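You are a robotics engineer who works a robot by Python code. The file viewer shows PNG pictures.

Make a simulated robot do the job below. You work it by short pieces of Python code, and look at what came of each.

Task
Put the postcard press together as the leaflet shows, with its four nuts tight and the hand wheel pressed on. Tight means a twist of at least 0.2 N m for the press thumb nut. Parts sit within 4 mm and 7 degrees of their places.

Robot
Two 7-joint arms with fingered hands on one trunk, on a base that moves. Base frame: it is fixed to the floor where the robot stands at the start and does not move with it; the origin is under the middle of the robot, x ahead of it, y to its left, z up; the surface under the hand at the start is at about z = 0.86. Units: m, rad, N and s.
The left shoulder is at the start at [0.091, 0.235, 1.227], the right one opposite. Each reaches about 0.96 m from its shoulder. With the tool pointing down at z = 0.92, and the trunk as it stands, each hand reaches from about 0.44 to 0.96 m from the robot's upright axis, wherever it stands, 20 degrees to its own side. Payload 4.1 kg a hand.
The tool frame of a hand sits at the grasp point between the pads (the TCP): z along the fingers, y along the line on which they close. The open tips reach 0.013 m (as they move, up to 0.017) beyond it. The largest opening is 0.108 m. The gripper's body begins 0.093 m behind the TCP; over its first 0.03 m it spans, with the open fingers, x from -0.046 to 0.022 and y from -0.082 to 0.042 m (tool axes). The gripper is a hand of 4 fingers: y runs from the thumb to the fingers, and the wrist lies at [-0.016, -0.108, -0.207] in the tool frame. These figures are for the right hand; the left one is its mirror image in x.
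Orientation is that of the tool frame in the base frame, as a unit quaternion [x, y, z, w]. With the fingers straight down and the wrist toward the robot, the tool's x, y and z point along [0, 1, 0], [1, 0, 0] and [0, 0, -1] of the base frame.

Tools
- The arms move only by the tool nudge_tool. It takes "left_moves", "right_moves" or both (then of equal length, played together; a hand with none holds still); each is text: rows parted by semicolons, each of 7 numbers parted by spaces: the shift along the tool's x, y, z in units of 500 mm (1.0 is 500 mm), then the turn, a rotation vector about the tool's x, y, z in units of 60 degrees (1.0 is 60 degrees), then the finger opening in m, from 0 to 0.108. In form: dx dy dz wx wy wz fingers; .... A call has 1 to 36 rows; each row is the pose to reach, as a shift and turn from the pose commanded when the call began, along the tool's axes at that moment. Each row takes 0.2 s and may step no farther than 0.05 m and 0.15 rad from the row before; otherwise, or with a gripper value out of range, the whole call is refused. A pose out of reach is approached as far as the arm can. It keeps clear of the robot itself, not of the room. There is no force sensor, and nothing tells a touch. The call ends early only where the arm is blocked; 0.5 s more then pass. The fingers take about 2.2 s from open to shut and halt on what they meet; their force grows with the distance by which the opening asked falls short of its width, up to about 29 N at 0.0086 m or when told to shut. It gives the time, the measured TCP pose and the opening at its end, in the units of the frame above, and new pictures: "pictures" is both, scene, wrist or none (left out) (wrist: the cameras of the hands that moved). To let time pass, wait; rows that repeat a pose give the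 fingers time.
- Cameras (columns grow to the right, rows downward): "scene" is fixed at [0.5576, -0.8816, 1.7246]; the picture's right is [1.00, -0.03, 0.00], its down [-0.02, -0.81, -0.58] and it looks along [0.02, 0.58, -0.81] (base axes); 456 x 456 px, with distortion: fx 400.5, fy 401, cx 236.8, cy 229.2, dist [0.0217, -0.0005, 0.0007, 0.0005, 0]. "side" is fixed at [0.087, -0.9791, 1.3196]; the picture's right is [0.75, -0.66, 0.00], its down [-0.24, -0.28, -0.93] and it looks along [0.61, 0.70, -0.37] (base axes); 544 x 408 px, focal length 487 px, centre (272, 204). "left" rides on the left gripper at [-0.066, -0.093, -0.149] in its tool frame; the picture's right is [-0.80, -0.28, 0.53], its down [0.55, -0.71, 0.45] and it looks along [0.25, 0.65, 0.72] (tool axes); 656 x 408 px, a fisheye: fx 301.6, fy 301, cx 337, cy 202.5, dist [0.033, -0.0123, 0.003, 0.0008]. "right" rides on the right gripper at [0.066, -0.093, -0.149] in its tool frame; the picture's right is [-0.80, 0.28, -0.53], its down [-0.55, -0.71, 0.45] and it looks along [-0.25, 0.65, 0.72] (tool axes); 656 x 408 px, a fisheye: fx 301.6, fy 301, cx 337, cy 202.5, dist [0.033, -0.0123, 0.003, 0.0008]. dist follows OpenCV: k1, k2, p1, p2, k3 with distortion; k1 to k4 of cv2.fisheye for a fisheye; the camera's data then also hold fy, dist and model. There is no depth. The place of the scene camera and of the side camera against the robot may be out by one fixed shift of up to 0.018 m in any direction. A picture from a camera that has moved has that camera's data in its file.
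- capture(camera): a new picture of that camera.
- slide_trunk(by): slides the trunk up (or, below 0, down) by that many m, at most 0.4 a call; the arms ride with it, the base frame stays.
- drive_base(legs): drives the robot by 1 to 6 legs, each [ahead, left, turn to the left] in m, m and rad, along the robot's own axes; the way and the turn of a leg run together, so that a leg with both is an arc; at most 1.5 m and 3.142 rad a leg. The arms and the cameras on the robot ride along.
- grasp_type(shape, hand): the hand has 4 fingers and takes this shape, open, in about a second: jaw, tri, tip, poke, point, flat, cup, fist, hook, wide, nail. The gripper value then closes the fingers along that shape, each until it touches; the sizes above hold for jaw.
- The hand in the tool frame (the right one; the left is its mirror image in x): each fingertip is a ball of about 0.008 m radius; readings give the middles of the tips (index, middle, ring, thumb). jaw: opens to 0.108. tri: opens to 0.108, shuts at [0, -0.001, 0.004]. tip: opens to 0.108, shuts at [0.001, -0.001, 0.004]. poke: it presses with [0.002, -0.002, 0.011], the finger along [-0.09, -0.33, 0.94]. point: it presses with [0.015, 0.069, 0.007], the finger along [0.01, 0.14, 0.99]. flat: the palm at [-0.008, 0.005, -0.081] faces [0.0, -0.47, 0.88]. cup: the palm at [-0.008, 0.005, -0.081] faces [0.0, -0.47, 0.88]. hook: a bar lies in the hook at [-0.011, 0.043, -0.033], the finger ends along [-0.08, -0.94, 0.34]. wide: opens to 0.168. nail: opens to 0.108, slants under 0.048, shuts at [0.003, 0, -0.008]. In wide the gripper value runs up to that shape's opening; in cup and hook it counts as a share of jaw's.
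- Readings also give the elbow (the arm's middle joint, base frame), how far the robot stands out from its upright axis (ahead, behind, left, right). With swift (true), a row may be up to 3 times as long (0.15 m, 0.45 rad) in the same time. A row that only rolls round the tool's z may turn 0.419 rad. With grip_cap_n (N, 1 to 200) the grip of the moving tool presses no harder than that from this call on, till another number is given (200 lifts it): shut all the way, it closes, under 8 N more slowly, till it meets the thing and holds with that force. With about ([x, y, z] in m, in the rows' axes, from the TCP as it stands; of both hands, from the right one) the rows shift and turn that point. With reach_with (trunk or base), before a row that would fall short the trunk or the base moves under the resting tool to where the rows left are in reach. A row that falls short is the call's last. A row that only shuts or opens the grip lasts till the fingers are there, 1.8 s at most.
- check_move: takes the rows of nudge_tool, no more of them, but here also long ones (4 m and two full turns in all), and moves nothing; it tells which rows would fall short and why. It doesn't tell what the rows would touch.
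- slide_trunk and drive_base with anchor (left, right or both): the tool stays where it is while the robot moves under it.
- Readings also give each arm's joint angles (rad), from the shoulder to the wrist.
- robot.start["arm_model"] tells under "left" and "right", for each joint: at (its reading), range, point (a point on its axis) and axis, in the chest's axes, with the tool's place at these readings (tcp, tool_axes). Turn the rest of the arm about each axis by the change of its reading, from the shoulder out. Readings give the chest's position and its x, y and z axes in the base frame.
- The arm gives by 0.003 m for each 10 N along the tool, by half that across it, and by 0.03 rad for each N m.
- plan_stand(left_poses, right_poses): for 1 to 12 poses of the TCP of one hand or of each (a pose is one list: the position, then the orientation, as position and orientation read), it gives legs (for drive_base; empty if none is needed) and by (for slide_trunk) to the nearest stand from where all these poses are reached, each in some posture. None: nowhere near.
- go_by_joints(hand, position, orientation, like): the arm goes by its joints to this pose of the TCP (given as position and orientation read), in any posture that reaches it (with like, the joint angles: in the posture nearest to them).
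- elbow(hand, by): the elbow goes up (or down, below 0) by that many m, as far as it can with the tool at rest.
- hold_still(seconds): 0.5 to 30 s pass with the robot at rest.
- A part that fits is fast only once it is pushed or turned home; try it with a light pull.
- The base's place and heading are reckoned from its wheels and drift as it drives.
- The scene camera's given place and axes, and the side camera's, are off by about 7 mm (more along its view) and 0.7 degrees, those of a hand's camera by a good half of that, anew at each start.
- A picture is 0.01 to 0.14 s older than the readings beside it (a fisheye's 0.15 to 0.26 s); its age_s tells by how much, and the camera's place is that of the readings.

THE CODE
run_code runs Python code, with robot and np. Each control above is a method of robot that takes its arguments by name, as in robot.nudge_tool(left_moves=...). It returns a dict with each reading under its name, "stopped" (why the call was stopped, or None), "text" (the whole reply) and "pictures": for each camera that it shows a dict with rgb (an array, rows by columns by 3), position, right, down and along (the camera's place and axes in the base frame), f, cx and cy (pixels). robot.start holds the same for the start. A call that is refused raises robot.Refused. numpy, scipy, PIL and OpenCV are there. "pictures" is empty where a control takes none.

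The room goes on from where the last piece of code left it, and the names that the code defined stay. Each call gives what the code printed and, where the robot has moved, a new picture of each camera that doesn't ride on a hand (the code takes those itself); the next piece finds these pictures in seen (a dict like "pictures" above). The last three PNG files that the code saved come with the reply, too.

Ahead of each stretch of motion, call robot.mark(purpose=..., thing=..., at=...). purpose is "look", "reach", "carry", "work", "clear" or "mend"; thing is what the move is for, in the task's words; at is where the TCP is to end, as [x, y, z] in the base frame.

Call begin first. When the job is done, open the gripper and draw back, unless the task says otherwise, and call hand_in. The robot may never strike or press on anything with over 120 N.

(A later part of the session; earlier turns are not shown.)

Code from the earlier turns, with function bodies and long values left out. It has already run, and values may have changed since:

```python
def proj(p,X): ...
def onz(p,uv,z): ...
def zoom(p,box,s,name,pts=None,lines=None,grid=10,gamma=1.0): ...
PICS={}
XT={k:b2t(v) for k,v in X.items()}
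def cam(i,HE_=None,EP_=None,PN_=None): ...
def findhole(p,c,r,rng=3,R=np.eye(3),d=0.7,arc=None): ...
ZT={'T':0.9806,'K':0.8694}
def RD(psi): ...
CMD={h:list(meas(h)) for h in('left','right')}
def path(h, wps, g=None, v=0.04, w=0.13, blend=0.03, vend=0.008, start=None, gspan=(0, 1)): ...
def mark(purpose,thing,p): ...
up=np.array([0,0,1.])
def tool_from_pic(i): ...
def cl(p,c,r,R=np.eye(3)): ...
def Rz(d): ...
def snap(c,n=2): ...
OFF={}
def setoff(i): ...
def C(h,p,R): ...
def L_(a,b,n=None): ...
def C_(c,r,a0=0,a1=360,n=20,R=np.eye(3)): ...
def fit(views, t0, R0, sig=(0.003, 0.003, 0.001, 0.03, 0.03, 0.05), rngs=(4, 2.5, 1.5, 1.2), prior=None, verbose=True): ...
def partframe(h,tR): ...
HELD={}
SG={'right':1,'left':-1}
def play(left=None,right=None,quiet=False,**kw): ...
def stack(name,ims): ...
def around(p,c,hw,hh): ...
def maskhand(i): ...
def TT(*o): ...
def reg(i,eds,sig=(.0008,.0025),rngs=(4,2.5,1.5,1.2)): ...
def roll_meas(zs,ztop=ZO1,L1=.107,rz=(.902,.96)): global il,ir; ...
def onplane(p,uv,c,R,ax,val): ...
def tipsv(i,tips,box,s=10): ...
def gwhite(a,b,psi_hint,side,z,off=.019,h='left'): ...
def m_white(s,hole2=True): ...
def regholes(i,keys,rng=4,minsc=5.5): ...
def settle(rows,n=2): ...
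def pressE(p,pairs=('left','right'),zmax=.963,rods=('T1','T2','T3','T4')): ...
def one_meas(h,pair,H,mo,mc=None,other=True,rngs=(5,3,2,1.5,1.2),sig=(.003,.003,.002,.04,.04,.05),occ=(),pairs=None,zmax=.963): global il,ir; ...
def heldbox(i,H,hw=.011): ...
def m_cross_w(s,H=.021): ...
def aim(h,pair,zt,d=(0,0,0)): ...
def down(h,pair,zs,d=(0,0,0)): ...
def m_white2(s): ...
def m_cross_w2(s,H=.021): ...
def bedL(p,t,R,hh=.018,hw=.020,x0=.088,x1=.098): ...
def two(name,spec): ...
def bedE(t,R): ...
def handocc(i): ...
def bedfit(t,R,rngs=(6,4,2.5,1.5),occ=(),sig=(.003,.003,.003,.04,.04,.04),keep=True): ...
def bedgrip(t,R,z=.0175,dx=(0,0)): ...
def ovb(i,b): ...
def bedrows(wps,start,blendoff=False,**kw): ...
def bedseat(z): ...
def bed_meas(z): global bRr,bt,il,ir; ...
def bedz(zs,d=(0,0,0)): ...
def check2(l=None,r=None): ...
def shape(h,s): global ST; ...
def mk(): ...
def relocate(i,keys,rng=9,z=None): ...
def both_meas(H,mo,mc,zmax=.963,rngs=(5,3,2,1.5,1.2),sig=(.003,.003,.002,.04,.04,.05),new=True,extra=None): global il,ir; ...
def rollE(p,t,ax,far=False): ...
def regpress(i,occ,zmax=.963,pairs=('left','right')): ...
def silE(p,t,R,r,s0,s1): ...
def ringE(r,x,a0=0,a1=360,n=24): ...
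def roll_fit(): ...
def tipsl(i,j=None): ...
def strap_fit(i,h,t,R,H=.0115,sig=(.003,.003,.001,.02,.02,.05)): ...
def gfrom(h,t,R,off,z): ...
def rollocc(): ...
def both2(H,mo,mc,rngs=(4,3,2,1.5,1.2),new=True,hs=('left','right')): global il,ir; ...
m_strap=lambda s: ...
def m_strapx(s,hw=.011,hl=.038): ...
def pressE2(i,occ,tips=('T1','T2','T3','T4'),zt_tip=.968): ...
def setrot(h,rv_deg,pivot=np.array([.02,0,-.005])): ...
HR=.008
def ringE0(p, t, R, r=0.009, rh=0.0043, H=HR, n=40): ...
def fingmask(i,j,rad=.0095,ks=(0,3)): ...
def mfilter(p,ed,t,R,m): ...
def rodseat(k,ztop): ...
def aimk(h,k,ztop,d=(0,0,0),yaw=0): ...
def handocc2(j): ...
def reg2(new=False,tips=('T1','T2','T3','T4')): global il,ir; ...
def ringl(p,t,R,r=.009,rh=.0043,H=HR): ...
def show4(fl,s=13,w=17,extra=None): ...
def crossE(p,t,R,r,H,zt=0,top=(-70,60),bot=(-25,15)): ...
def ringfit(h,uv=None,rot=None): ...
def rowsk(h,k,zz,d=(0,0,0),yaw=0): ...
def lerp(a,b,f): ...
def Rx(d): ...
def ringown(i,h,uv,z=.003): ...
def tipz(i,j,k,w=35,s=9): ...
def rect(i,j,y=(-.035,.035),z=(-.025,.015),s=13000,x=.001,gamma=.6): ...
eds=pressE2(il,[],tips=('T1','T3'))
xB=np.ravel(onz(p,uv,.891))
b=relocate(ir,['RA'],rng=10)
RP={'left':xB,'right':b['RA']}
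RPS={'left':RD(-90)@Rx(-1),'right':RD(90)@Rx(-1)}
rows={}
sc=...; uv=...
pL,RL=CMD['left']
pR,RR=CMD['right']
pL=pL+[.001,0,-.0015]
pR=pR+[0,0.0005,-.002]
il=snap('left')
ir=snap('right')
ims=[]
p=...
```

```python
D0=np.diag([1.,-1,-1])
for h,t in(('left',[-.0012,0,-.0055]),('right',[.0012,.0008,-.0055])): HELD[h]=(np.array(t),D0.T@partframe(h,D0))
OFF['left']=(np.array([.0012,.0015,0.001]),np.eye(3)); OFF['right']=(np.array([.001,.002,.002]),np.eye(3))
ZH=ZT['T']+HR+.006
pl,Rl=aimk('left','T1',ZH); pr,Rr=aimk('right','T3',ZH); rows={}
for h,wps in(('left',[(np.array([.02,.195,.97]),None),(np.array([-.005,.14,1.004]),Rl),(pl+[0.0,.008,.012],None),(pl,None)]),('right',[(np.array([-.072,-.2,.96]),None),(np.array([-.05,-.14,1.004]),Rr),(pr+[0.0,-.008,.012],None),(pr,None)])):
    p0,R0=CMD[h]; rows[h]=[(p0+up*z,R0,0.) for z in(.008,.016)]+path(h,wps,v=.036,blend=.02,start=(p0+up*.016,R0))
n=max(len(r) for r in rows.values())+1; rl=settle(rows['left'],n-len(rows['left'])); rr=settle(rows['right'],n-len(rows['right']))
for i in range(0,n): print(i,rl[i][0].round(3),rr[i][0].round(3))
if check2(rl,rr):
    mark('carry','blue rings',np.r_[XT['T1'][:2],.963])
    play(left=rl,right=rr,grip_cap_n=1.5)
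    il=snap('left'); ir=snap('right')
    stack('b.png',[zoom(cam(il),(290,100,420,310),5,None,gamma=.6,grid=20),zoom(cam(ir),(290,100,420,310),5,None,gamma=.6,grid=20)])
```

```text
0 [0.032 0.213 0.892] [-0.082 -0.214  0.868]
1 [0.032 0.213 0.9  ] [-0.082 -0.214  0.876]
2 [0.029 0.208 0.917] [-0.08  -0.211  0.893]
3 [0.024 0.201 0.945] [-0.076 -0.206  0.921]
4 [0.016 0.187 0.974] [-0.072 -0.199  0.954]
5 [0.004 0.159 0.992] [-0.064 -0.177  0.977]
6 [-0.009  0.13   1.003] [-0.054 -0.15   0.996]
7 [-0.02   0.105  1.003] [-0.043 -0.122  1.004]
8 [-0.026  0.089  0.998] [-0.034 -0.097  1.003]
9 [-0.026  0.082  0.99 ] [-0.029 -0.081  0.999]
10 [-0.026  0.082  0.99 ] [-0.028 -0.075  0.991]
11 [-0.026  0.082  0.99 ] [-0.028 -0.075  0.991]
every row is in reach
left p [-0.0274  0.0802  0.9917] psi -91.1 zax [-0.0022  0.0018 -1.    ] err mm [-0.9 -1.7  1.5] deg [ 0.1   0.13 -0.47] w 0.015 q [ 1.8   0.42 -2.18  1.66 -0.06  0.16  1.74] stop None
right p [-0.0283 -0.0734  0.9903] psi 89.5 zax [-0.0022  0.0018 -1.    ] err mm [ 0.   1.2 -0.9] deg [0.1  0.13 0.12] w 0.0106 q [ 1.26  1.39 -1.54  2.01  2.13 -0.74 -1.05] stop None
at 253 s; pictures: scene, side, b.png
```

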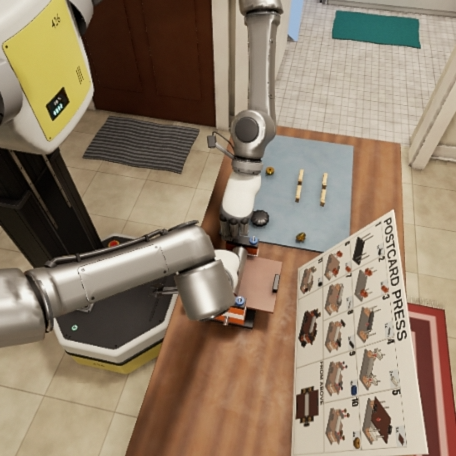

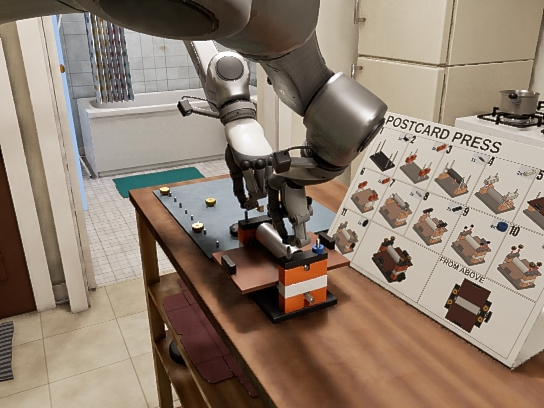

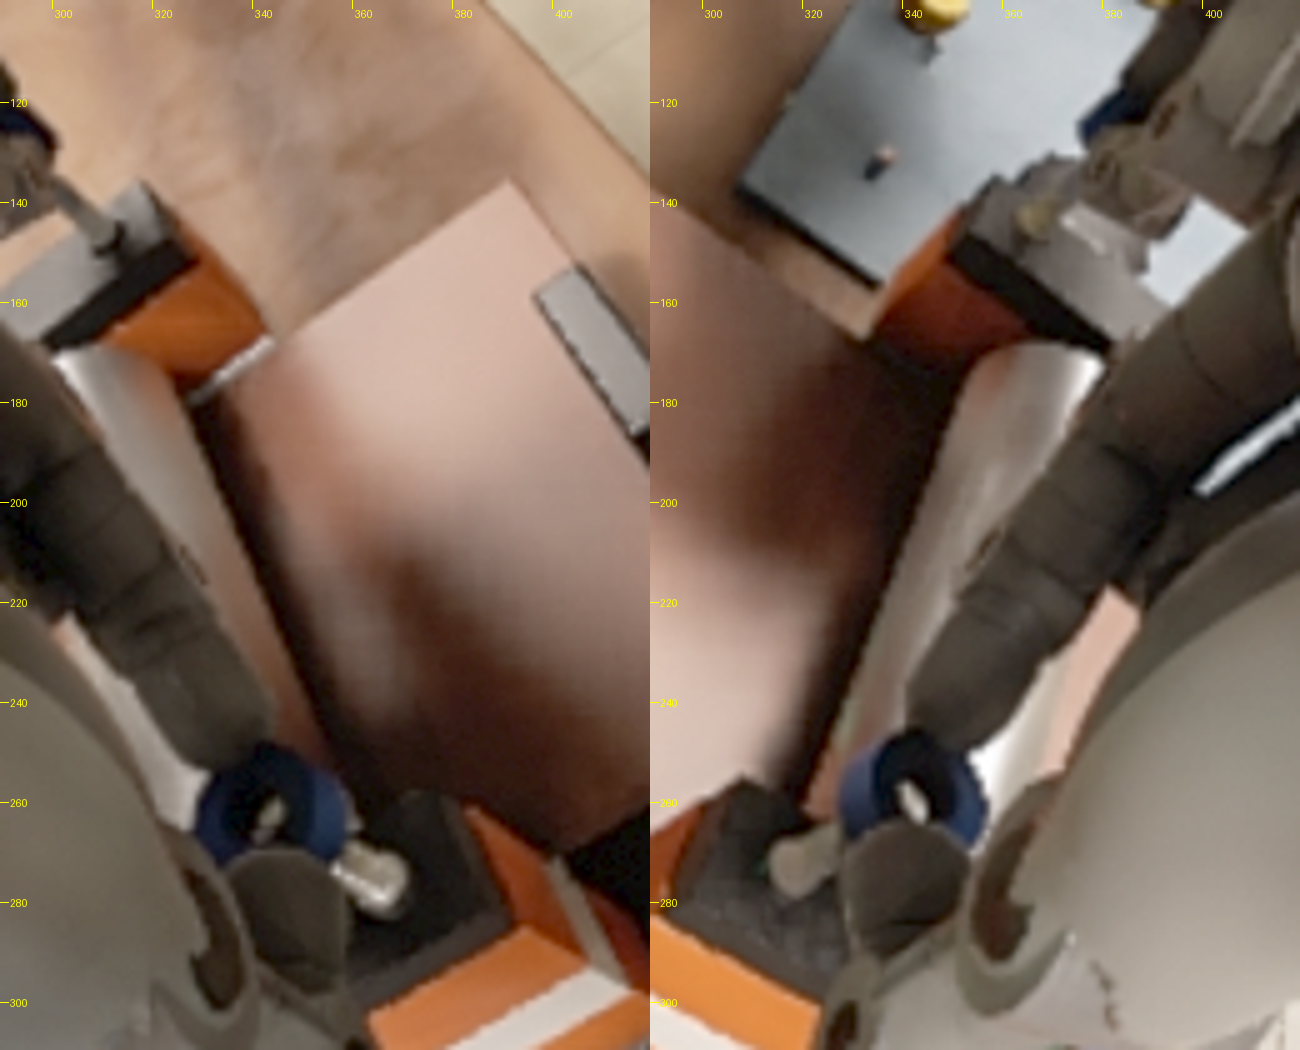

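```python
eds=reg2(False,tips=())
def crossE(p,t,R,r,H,zt=0,top=(-70,60)):
    c=R.T@(p['position']-t); a0=np.degrees(np.arctan2(c[1],c[0])); s=-np.sign(a0)
    asil=a0+s*90; w=np.array([np.cos(np.radians(asil)),np.sin(np.radians(asil)),0])
    return [L_(w*r+[0,0,zt-.001],w*r+[0,0,zt-H+.001]),C_([0,0,zt],r,asil+s*40,asil,6),C_([0,0,zt-H],r,asil,asil-s*25,4)]
ringfit('left',uv=(340,262)); ringfit('right',uv=(346,258.5)); show4(lambda p,t,R:ringl(p,t,R,.0088))
```

```text
reg le74 [0.42 0.28 1.33 2.77 0.64 4.37] [-0.1, 0.15, 0.3, 0.2, 0.1, 0.0, 0.35, -0.3, -0.3, -0.4, -0.1, -0.4, -0.2, 0.5, 0.55, 0.0, 0.25, 0.7]
le74 true [-0.0276  0.0812  0.989 ] cmd-true mm [1.2 0.7 1.2] deg(tool) [ 0.02  0.09 -0.72]
reg ri67 [ 0.15  1.06 -0.72  1.47  2.95 -1.29] [0.2, 0.2, -0.3, -0.4, 0.2, -0.05, 0.05, -1.05, -0.05, -0.7, 0.2, -0.7, -0.7, -0.05, 0.0, 0.5, 0.9]
ri67 true [-0.0293 -0.0765  0.9906] cmd-true mm [1.  1.9 0.6] deg(tool) [ 0.29 -0.11 -0.  ]
fit t [-0.0288  0.0803  0.9937] d mm [ 0. -0. -0.] rot deg [-0.24  0.   -0.  ] med 0.29 n 55 sd [0.13 0.23 0.28 2.36 1.45 0.06]
in tool [-1.1  1.  -4.7] rot [ 1.57 -2.69 -0.02]
left T1 bottom - tip mm [-0.3 -0.4  5. ] tilt [2.8 1.5]
fit t [-0.0299 -0.0751  0.9942] d mm [-0. -0.  0.] rot deg [0.58 0.23 0.  ] med 0.22 n 61 sd [0.12 0.2  0.23 2.31 1.31 0.06]
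in tool [ 0.6  1.4 -3.6] rot [2.23 0.02 0.  ]
right T3 bottom - tip mm [0.6 0.4 5.5] tilt [0.1 1.9]
at 253 s; pictures: a.png
```

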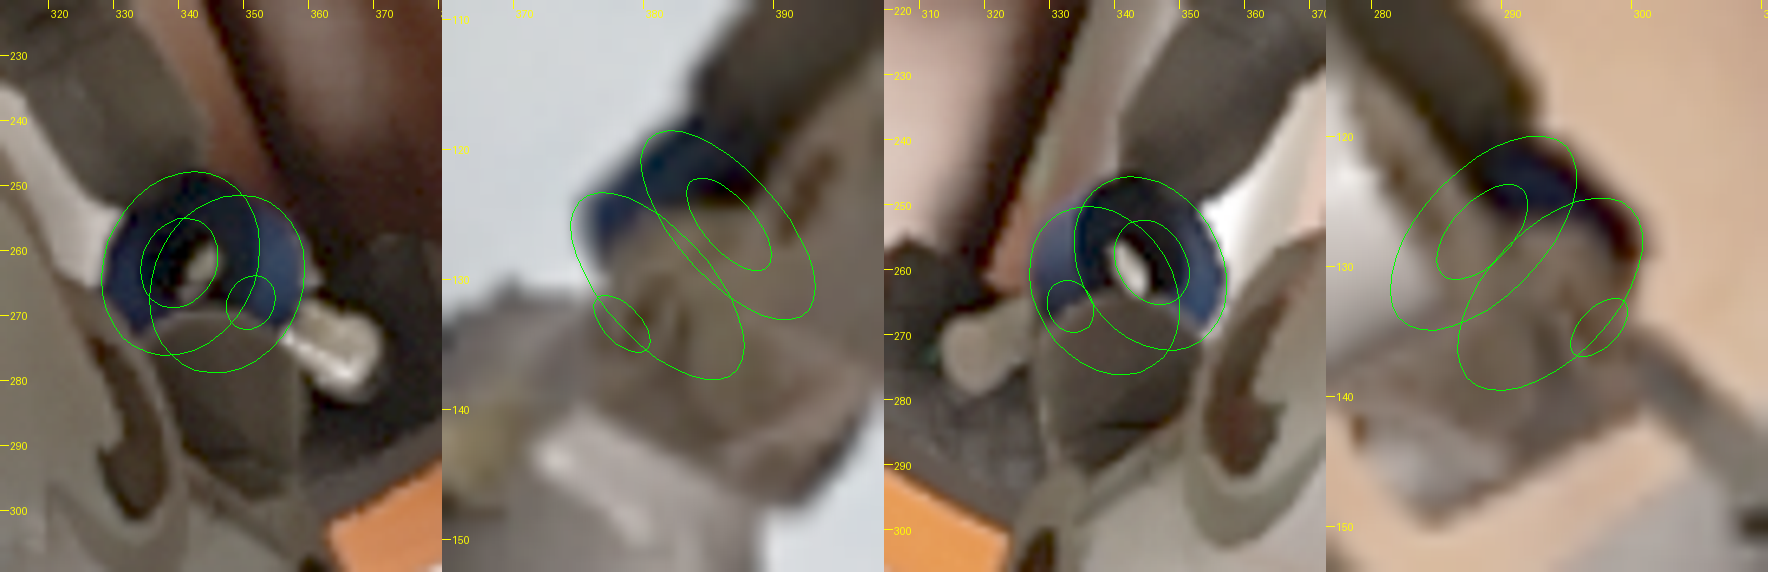

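```python
pL,RL=CMD['left']; pR,RR=CMD['right']
zz=(.002,.005,.008,.012,.016,.016)
play(left=[(pL+[.0001,.0007,-z],RL,0.) for z in zz],right=[(pR+[-.0008,-.0007,-z],RR,0.) for z in zz])
il=snap('left'); ir=snap('right')
stack('b.png',[zoom(cam(il),(270,100,420,310),5,None,gamma=.5,grid=20),zoom(cam(ir),(290,100,440,310),5,None,gamma=.5,grid=20)])
```

```text
left p [-0.0261  0.0809  0.9751] psi -91.1 zax [-0.0022  0.0018 -1.    ] err mm [ 0.3 -1.7  0.9] deg [ 0.1   0.13 -0.47] w 0.015 q [ 1.77  0.41 -2.18  1.63 -0.07  0.15  1.72] stop None
right p [-0.029  -0.075   0.9753] psi 89.5 zax [-0.0002  0.002  -1.    ] err mm [0.2 0.3 0.1] deg [0.11 0.01 0.12] w 0.0106 q [ 1.23  1.38 -1.54  2.    2.11 -0.72 -1.07] stop None
at 254 s; pictures: scene, side, b.png
```

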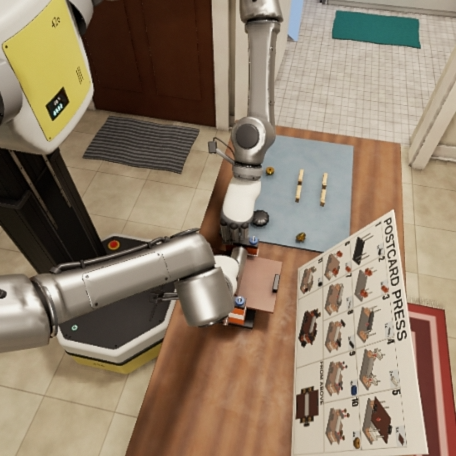

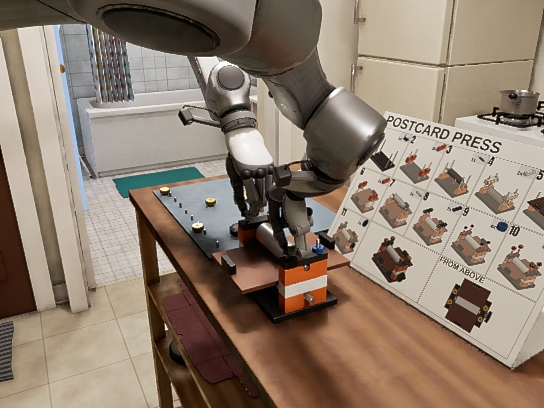

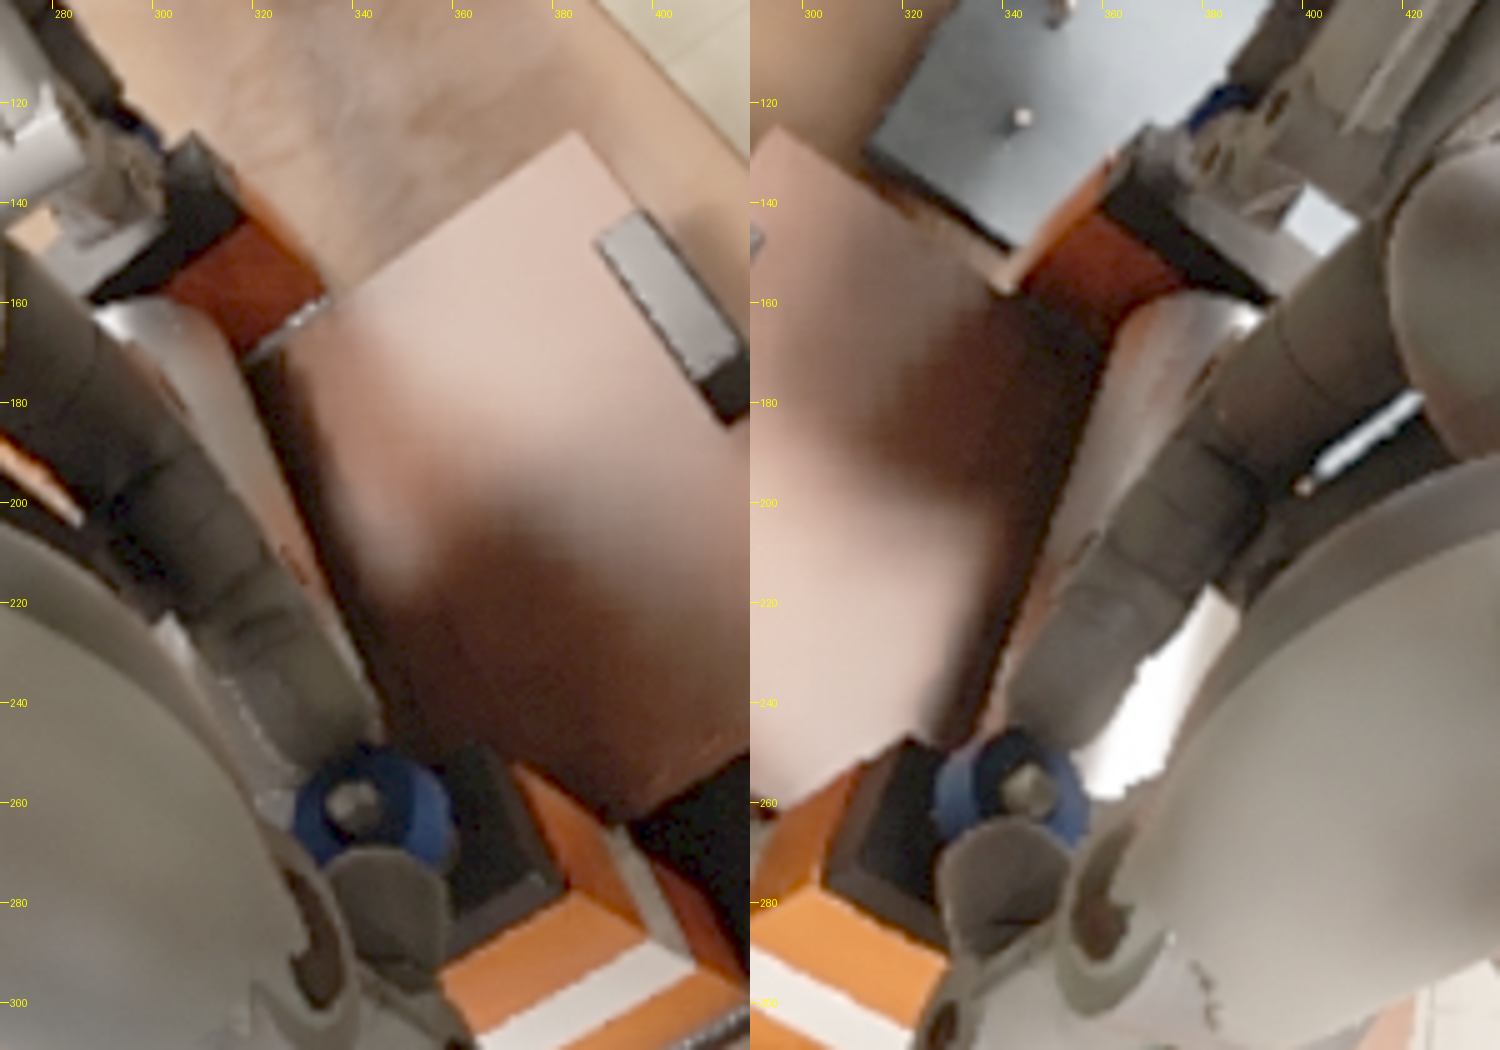

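```python
rows={}
for h in('left','right'):
    p,R=CMD[h]; p=p-up*.005
    rows[h]=[(p,R,0.),(p,R,.026)]+[(p+up*z,R,.028) for z in(.003,.014,.028,.038,.038)]
mark('clear','blue rings',rows['left'][-1][0])
play(left=rows['left'],right=rows['right'])
il=snap('left'); ir=snap('right'); isd=snap('side'); isc=snap('scene')
stack('b.png',[zoom(cam(il),(270,100,470,345),4.4,None,gamma=.55,grid=20),zoom(cam(ir),(230,100,430,345),4.4,None,gamma=.55,grid=20)])
```

```text
left p [-0.0252  0.081   1.0086] psi -91.1 zax [-0.0022  0.0018 -1.    ] err mm [ 1.2 -1.6  1.4] deg [ 0.1   0.13 -0.47] w 0.0271 q [ 1.82  0.43 -2.18  1.66 -0.05  0.17  1.74] stop None
right p [-0.0292 -0.0746  1.0095] psi 89.5 zax [-0.0002  0.002  -1.    ] err mm [-0.   0.7  1.3] deg [0.11 0.01 0.12] w 0.0286 q [ 1.26  1.41 -1.51  2.02  2.13 -0.76 -1.04] stop None
at 257 s; pictures: scene, side, b.png
```

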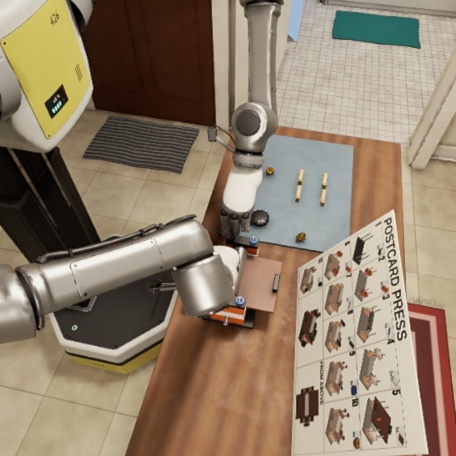

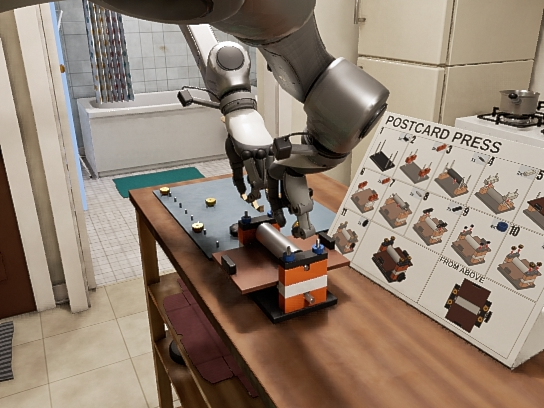

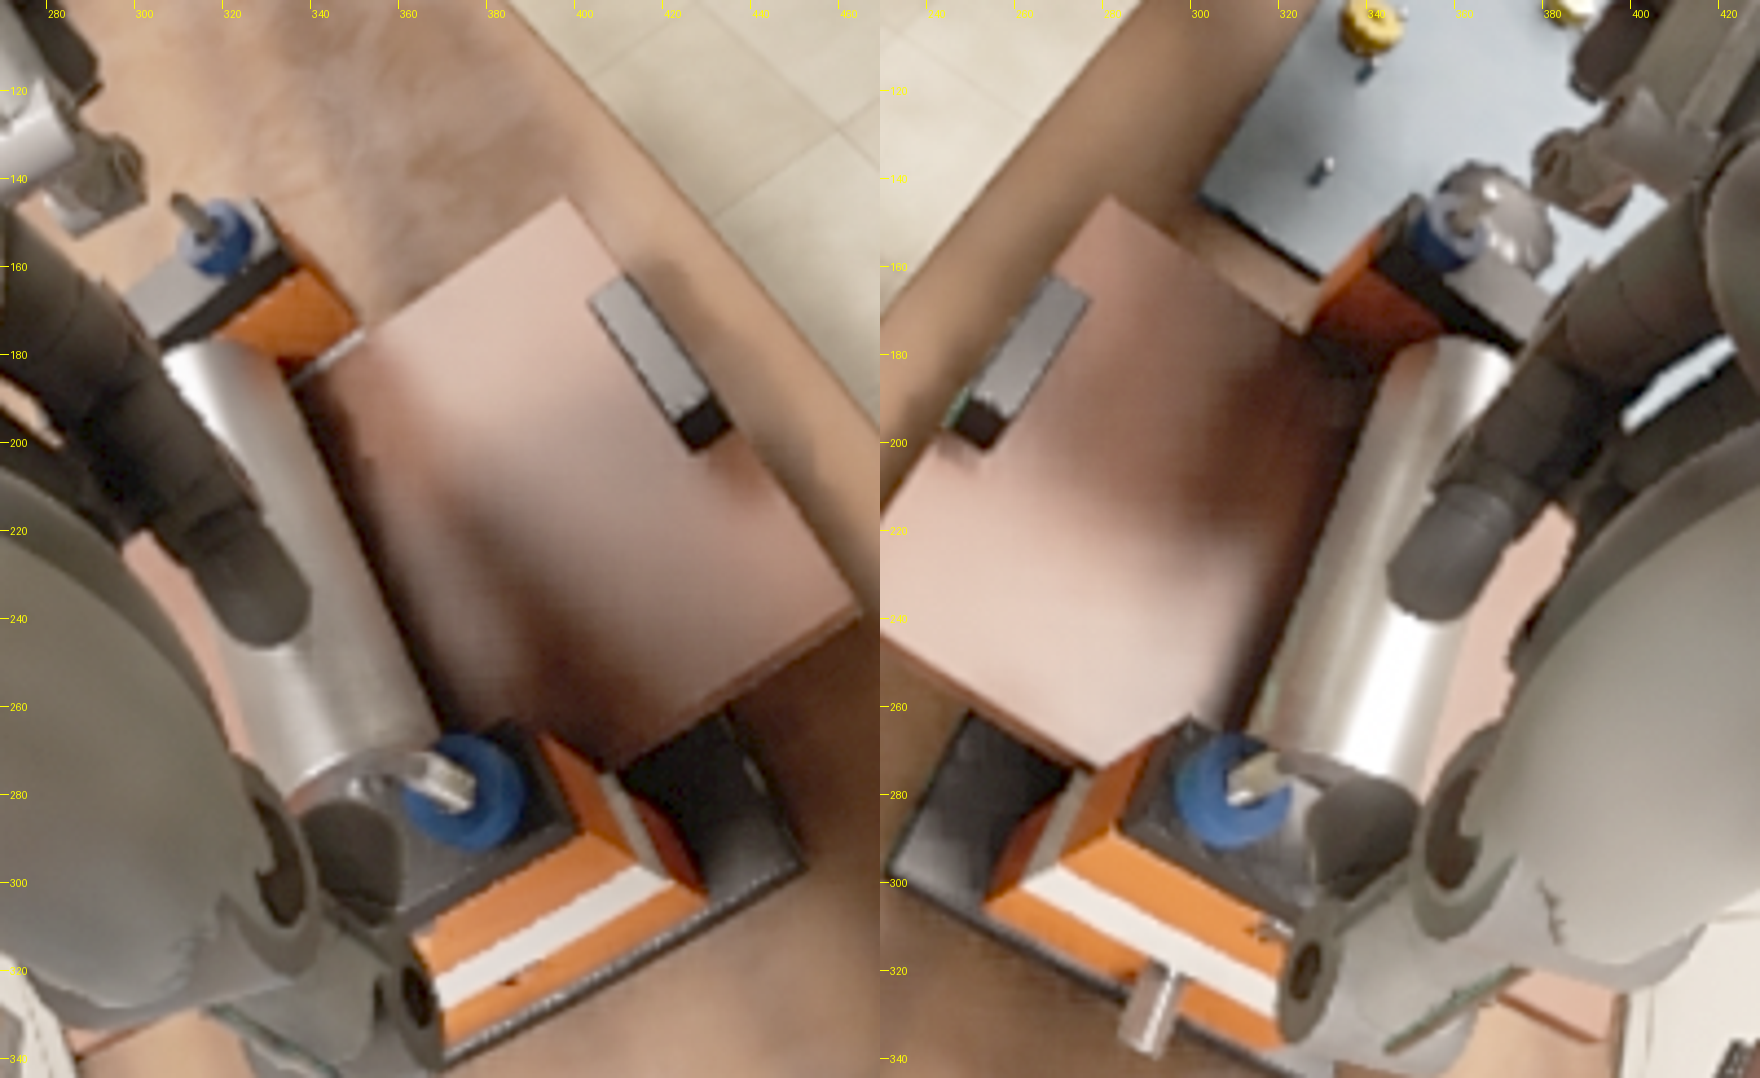

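```python
RINGS=['T1','T2','T3','T4']; FREE2=(il,ir)
stack('a.png',[zoom(cam('le47'),(230,0,440,150),5,None,gamma=.8,grid=0),zoom(cam('ri48'),(455,280,510,385),8,None,gamma=.8,grid=10)])
stack('b.png',[zoom(cam('le62'),(580,95,635,155),11,None,gamma=.55,grid=10),zoom(cam('le62'),(560,0,610,35),11,None,gamma=.55,grid=10),zoom(cam('le45'),(318,148,362,192),13,None,gamma=.55,grid=10)])
stack('c.png',[zoom(cam(isd),(425,185,544,310),8,None,gamma=.8,grid=0),zoom(cam(isc),(320,395,420,456),8,None,gamma=.8,grid=0)])
```

```text
at 257 s; pictures: a.png, b.png, c.png
```

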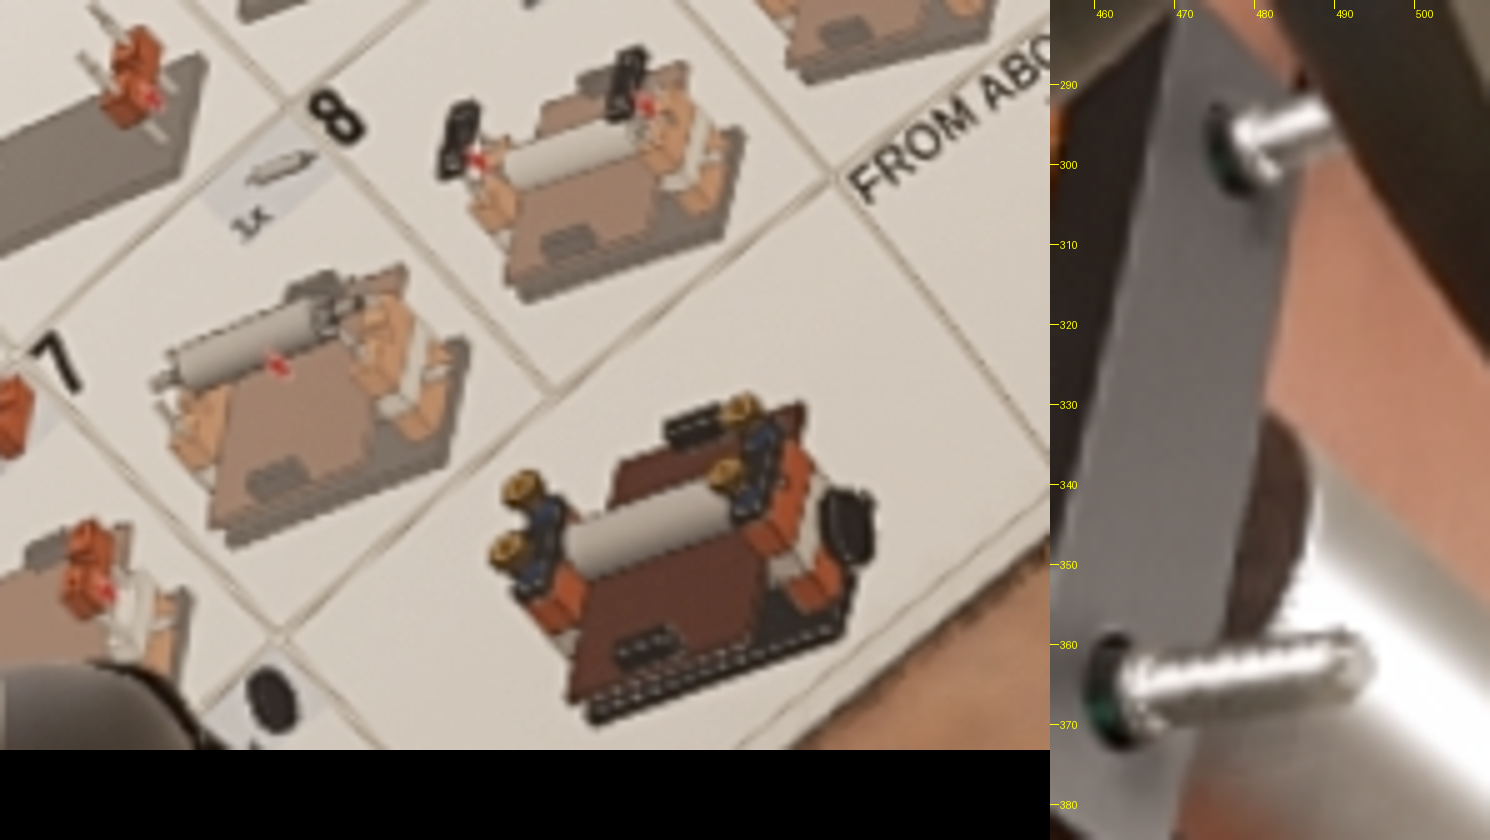

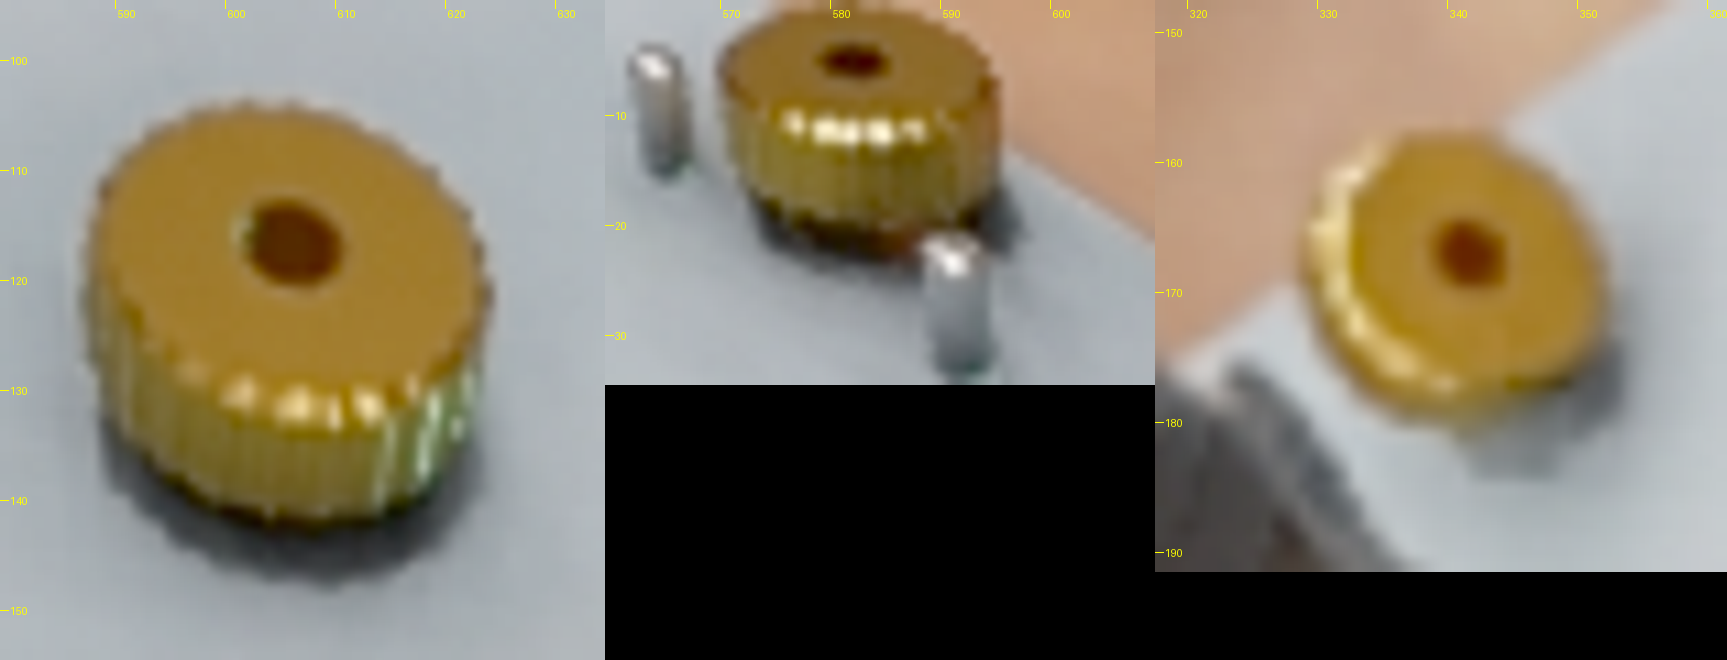

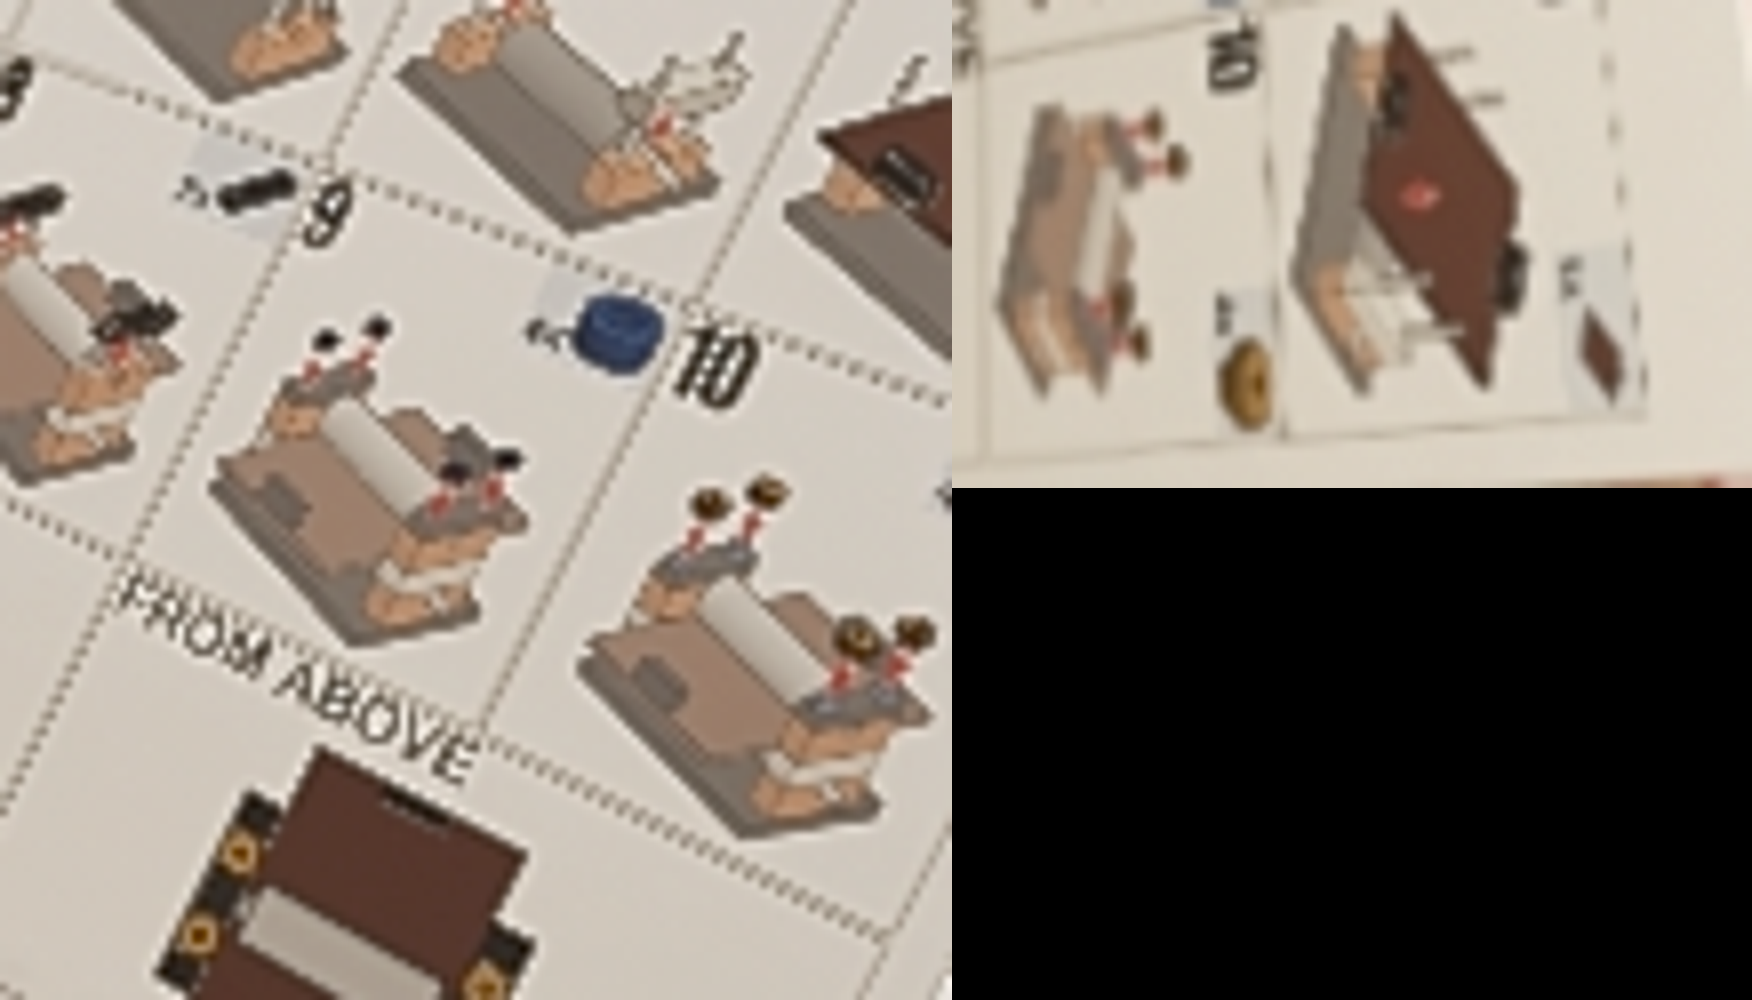

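```python
N4c=np.array([.135,.18,.877]); good=[]
for k in PICS:
    if k[:2] in('le','ri') and int(k[2:])>=17:
        p=cam(k); d=np.linalg.norm(p['position']-N4c); u=proj(p,N4c)[0]
        if 15<u[0]<640 and 15<u[1]<395 and d<.33 and not maskhand(k)[int(u[1]),int(u[0])]:
            px=p['rgb'][int(u[1]),int(u[0])].astype(int)
            if px[0]>px[2]*1.8 and px[1]>px[2]*1.4: good.append((k,round(d,3),u.round(0),(N4c-p['position']).round(2)))
for g in good: print(g)
```

```text
('le17', np.float64(0.206), array([476., 217.]), array([ 0.07, -0.05, -0.19]))
('le18', np.float64(0.217), array([460., 172.]), array([ 0.1 , -0.08, -0.18]))
('le19', np.float64(0.198), array([450., 146.]), array([ 0.1 , -0.08, -0.15]))
('le46', np.float64(0.293), array([309., 137.]), array([ 0.06, -0.24, -0.16]))
('le50', np.float64(0.324), array([301., 103.]), array([ 0.29,  0.02, -0.15]))
('ri50', np.float64(0.278), array([395., 141.]), array([ 0.24, -0.04, -0.14]))
at 257 s; pictures: none, as the robot has not moved
```

```python
vs=['le17','le19','le45','le46','le49','ri50','le62','ri55',isd,isc]
ims=[zoom(cam(k),around(cam(k),N4c,w,w),int(380/2/w*10)/10,None,gamma=.55,grid=10) for k,w in zip(vs,(26,26,20,20,18,20,18,40,12,10))]
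stack('a.png',ims[:5]); stack('b.png',ims[5:])
p=cam('le62'); t=np.ravel(onz(p,np.array([606,116.7]),.8807)); print(t)
q=cam('ri49'); 
stack('c.png',[zoom(p,(580,95,635,155),14,None,gamma=.55,grid=10,lines=[cl(p,t,.012),cl(p,t,.0027),cl(p,t-up*.010,.012),cl(p,t-up*.016,.006)]),zoom(cam(isd),(153,180,175,200),40,None,gamma=.6,grid=10,lines=[cl(cam(isd),XT['N1'],.012),cl(cam(isd),XT['N1']-up*.01,.012),cl(cam(isd),XT['N1']-up*.016,.006)])])
```

```text
[0.0208 0.3941 0.8807]
at 257 s; pictures: a.png, b.png, c.png
```

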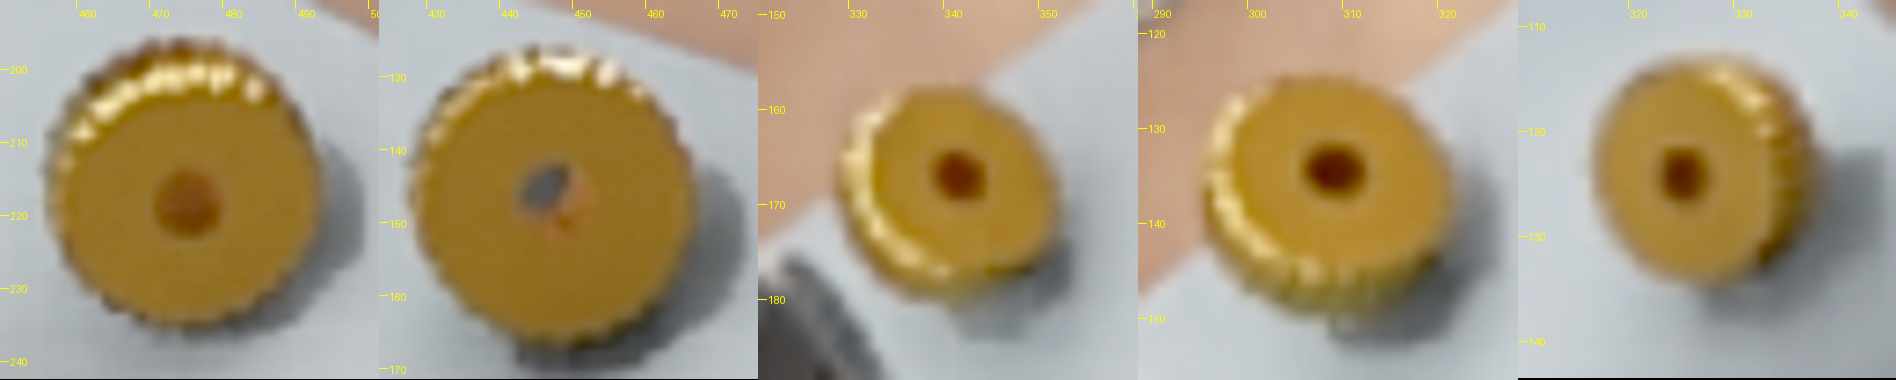

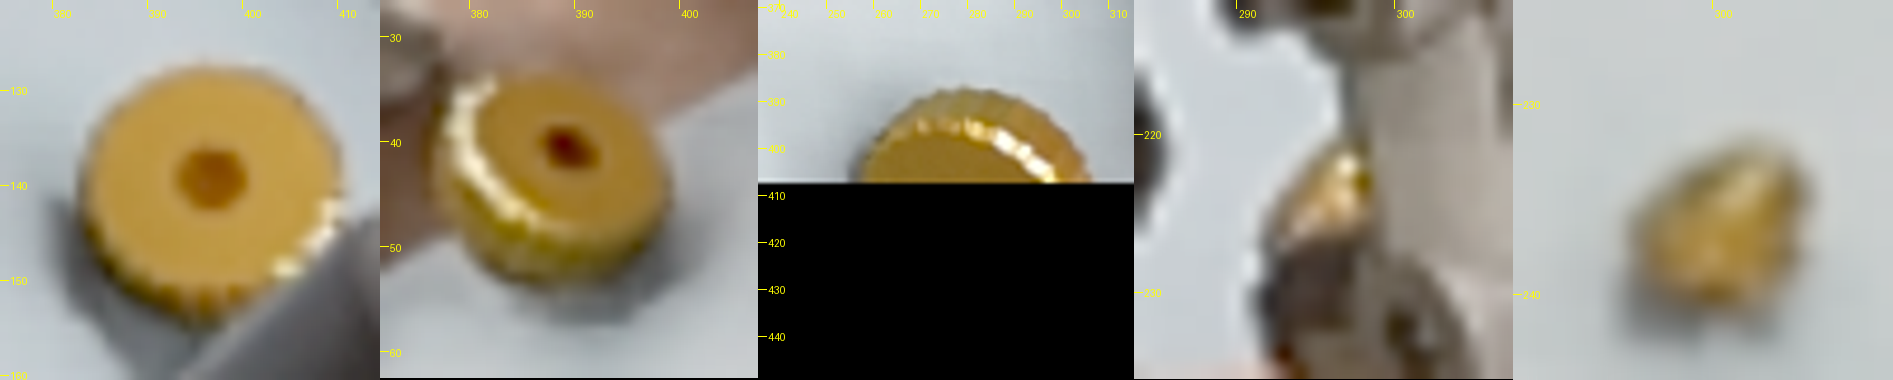

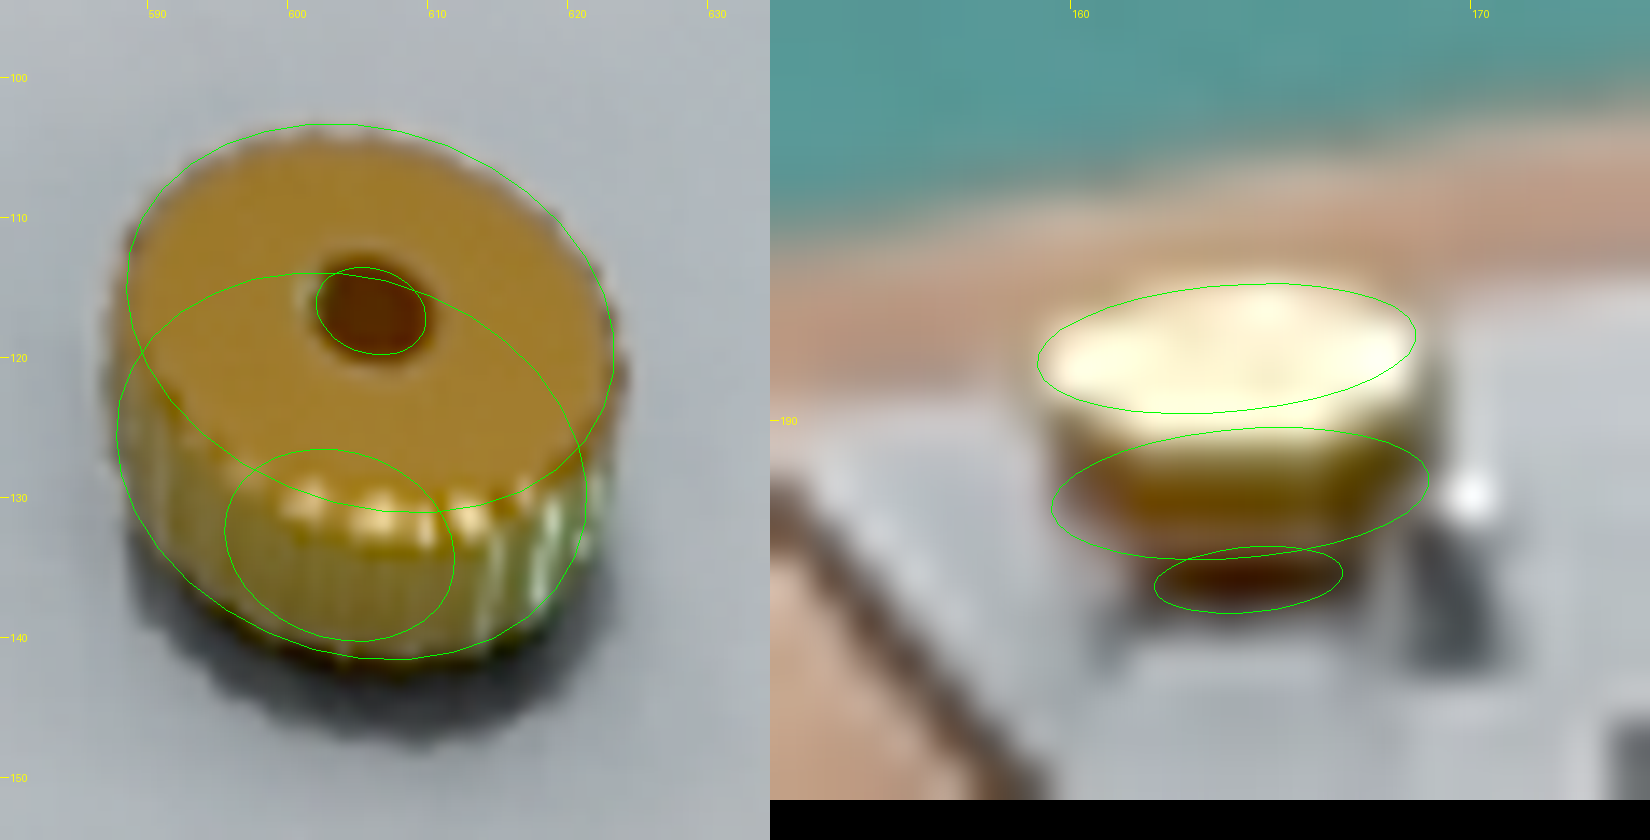

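```python
p=cam('le65'); print('N3',onz(p,np.array([520.6,299.1]),.8807),'pins',onz(p,np.array([496,286.]),.875),onz(p,np.array([526,336.5]),.875))
RN=.0121; HH=.010; HN=.016
def nutE(p,t,R,hole=True):
    c=R.T@(p['position']-t); a0=np.degrees(np.arctan2(c[1],c[0])); el=np.degrees(np.arctan2(np.hypot(c[0],c[1]),c[2]))
    ed=[C_([0,0,-.0005],RN-.0003,a0+95,a0+265,24)]
    if hole: ed.append(C_([0,0,0],.003,0,360,16))
    ed.append(C_([0,0,-HH],RN,a0-80,a0+80,22))
    return ed
def nutl(p,t,R): return [cl(p,t,RN,R),cl(p,t,.003,R),cl(p,t-R[:,2]*HH,RN,R),cl(p,t-R[:,2]*HN,.0068,R)]
V=[('le17',(475,218.5)),('le19',(447.5,146.5)),('le45',(341.5,167)),('le46',(309,134.3)),('le49',(325.2,124.2)),('ri50',(396.8,139.3))]
t=TT(*V); ax=np.array([-.6,.4,.69]); ax/=np.linalg.norm(ax); x=np.cross([0,0,1.],ax); x/=np.linalg.norm(x); R=np.array([x,np.cross(ax,x),ax]).T
# per-view image shifts soak up the camera errors
Vc=[]
for k,u in V:
    p=dict(cam(k)); d=np.array(u)-proj(p,t)[0]; p['cx']=p['cx']+d[0]; p['cy']=p['cy']+d[1]; Vc.append(p)
for it in range(3): t2,R=fit([(p,nutE(p,t,R)) for p in Vc],t,R,sig=(.0002,.0002,.0002,.2,.2,.2),rngs=(3,2,1.5),verbose=it==2)
print('axis',R[:,2],'tilt',np.degrees(np.arccos(R[2,2])),'az',np.degrees(np.arctan2(R[1,2],R[0,2]))); N4P=(t,R)
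stack('a.png',[zoom(p,around(p,t,24,24),6.3,None,gamma=.55,grid=0,lines=nutl(p,t,R)) for p in Vc])
```

```text
N3 [[-0.0567  0.2738  0.8807]] pins [[-0.0475  0.2553  0.875 ]] [[-0.0475  0.2971  0.875 ]]
[0.1333 0.1815 0.8813] [np.float64(0.91), np.float64(1.92), np.float64(0.45), np.float64(0.61), np.float64(1.53), np.float64(1.46)]
fit t [0.1331 0.1817 0.8813] d mm [-0.3  0.1 -0. ] rot deg [-0.5   0.23  0.49] med 0.31 n 361 sd [0.08 0.08 0.1  6.95 4.55 7.44]
axis [-0.6255  0.4014  0.6691] tilt 48.00499610032694 az 147.3063091590451
at 257 s; pictures: a.png
```

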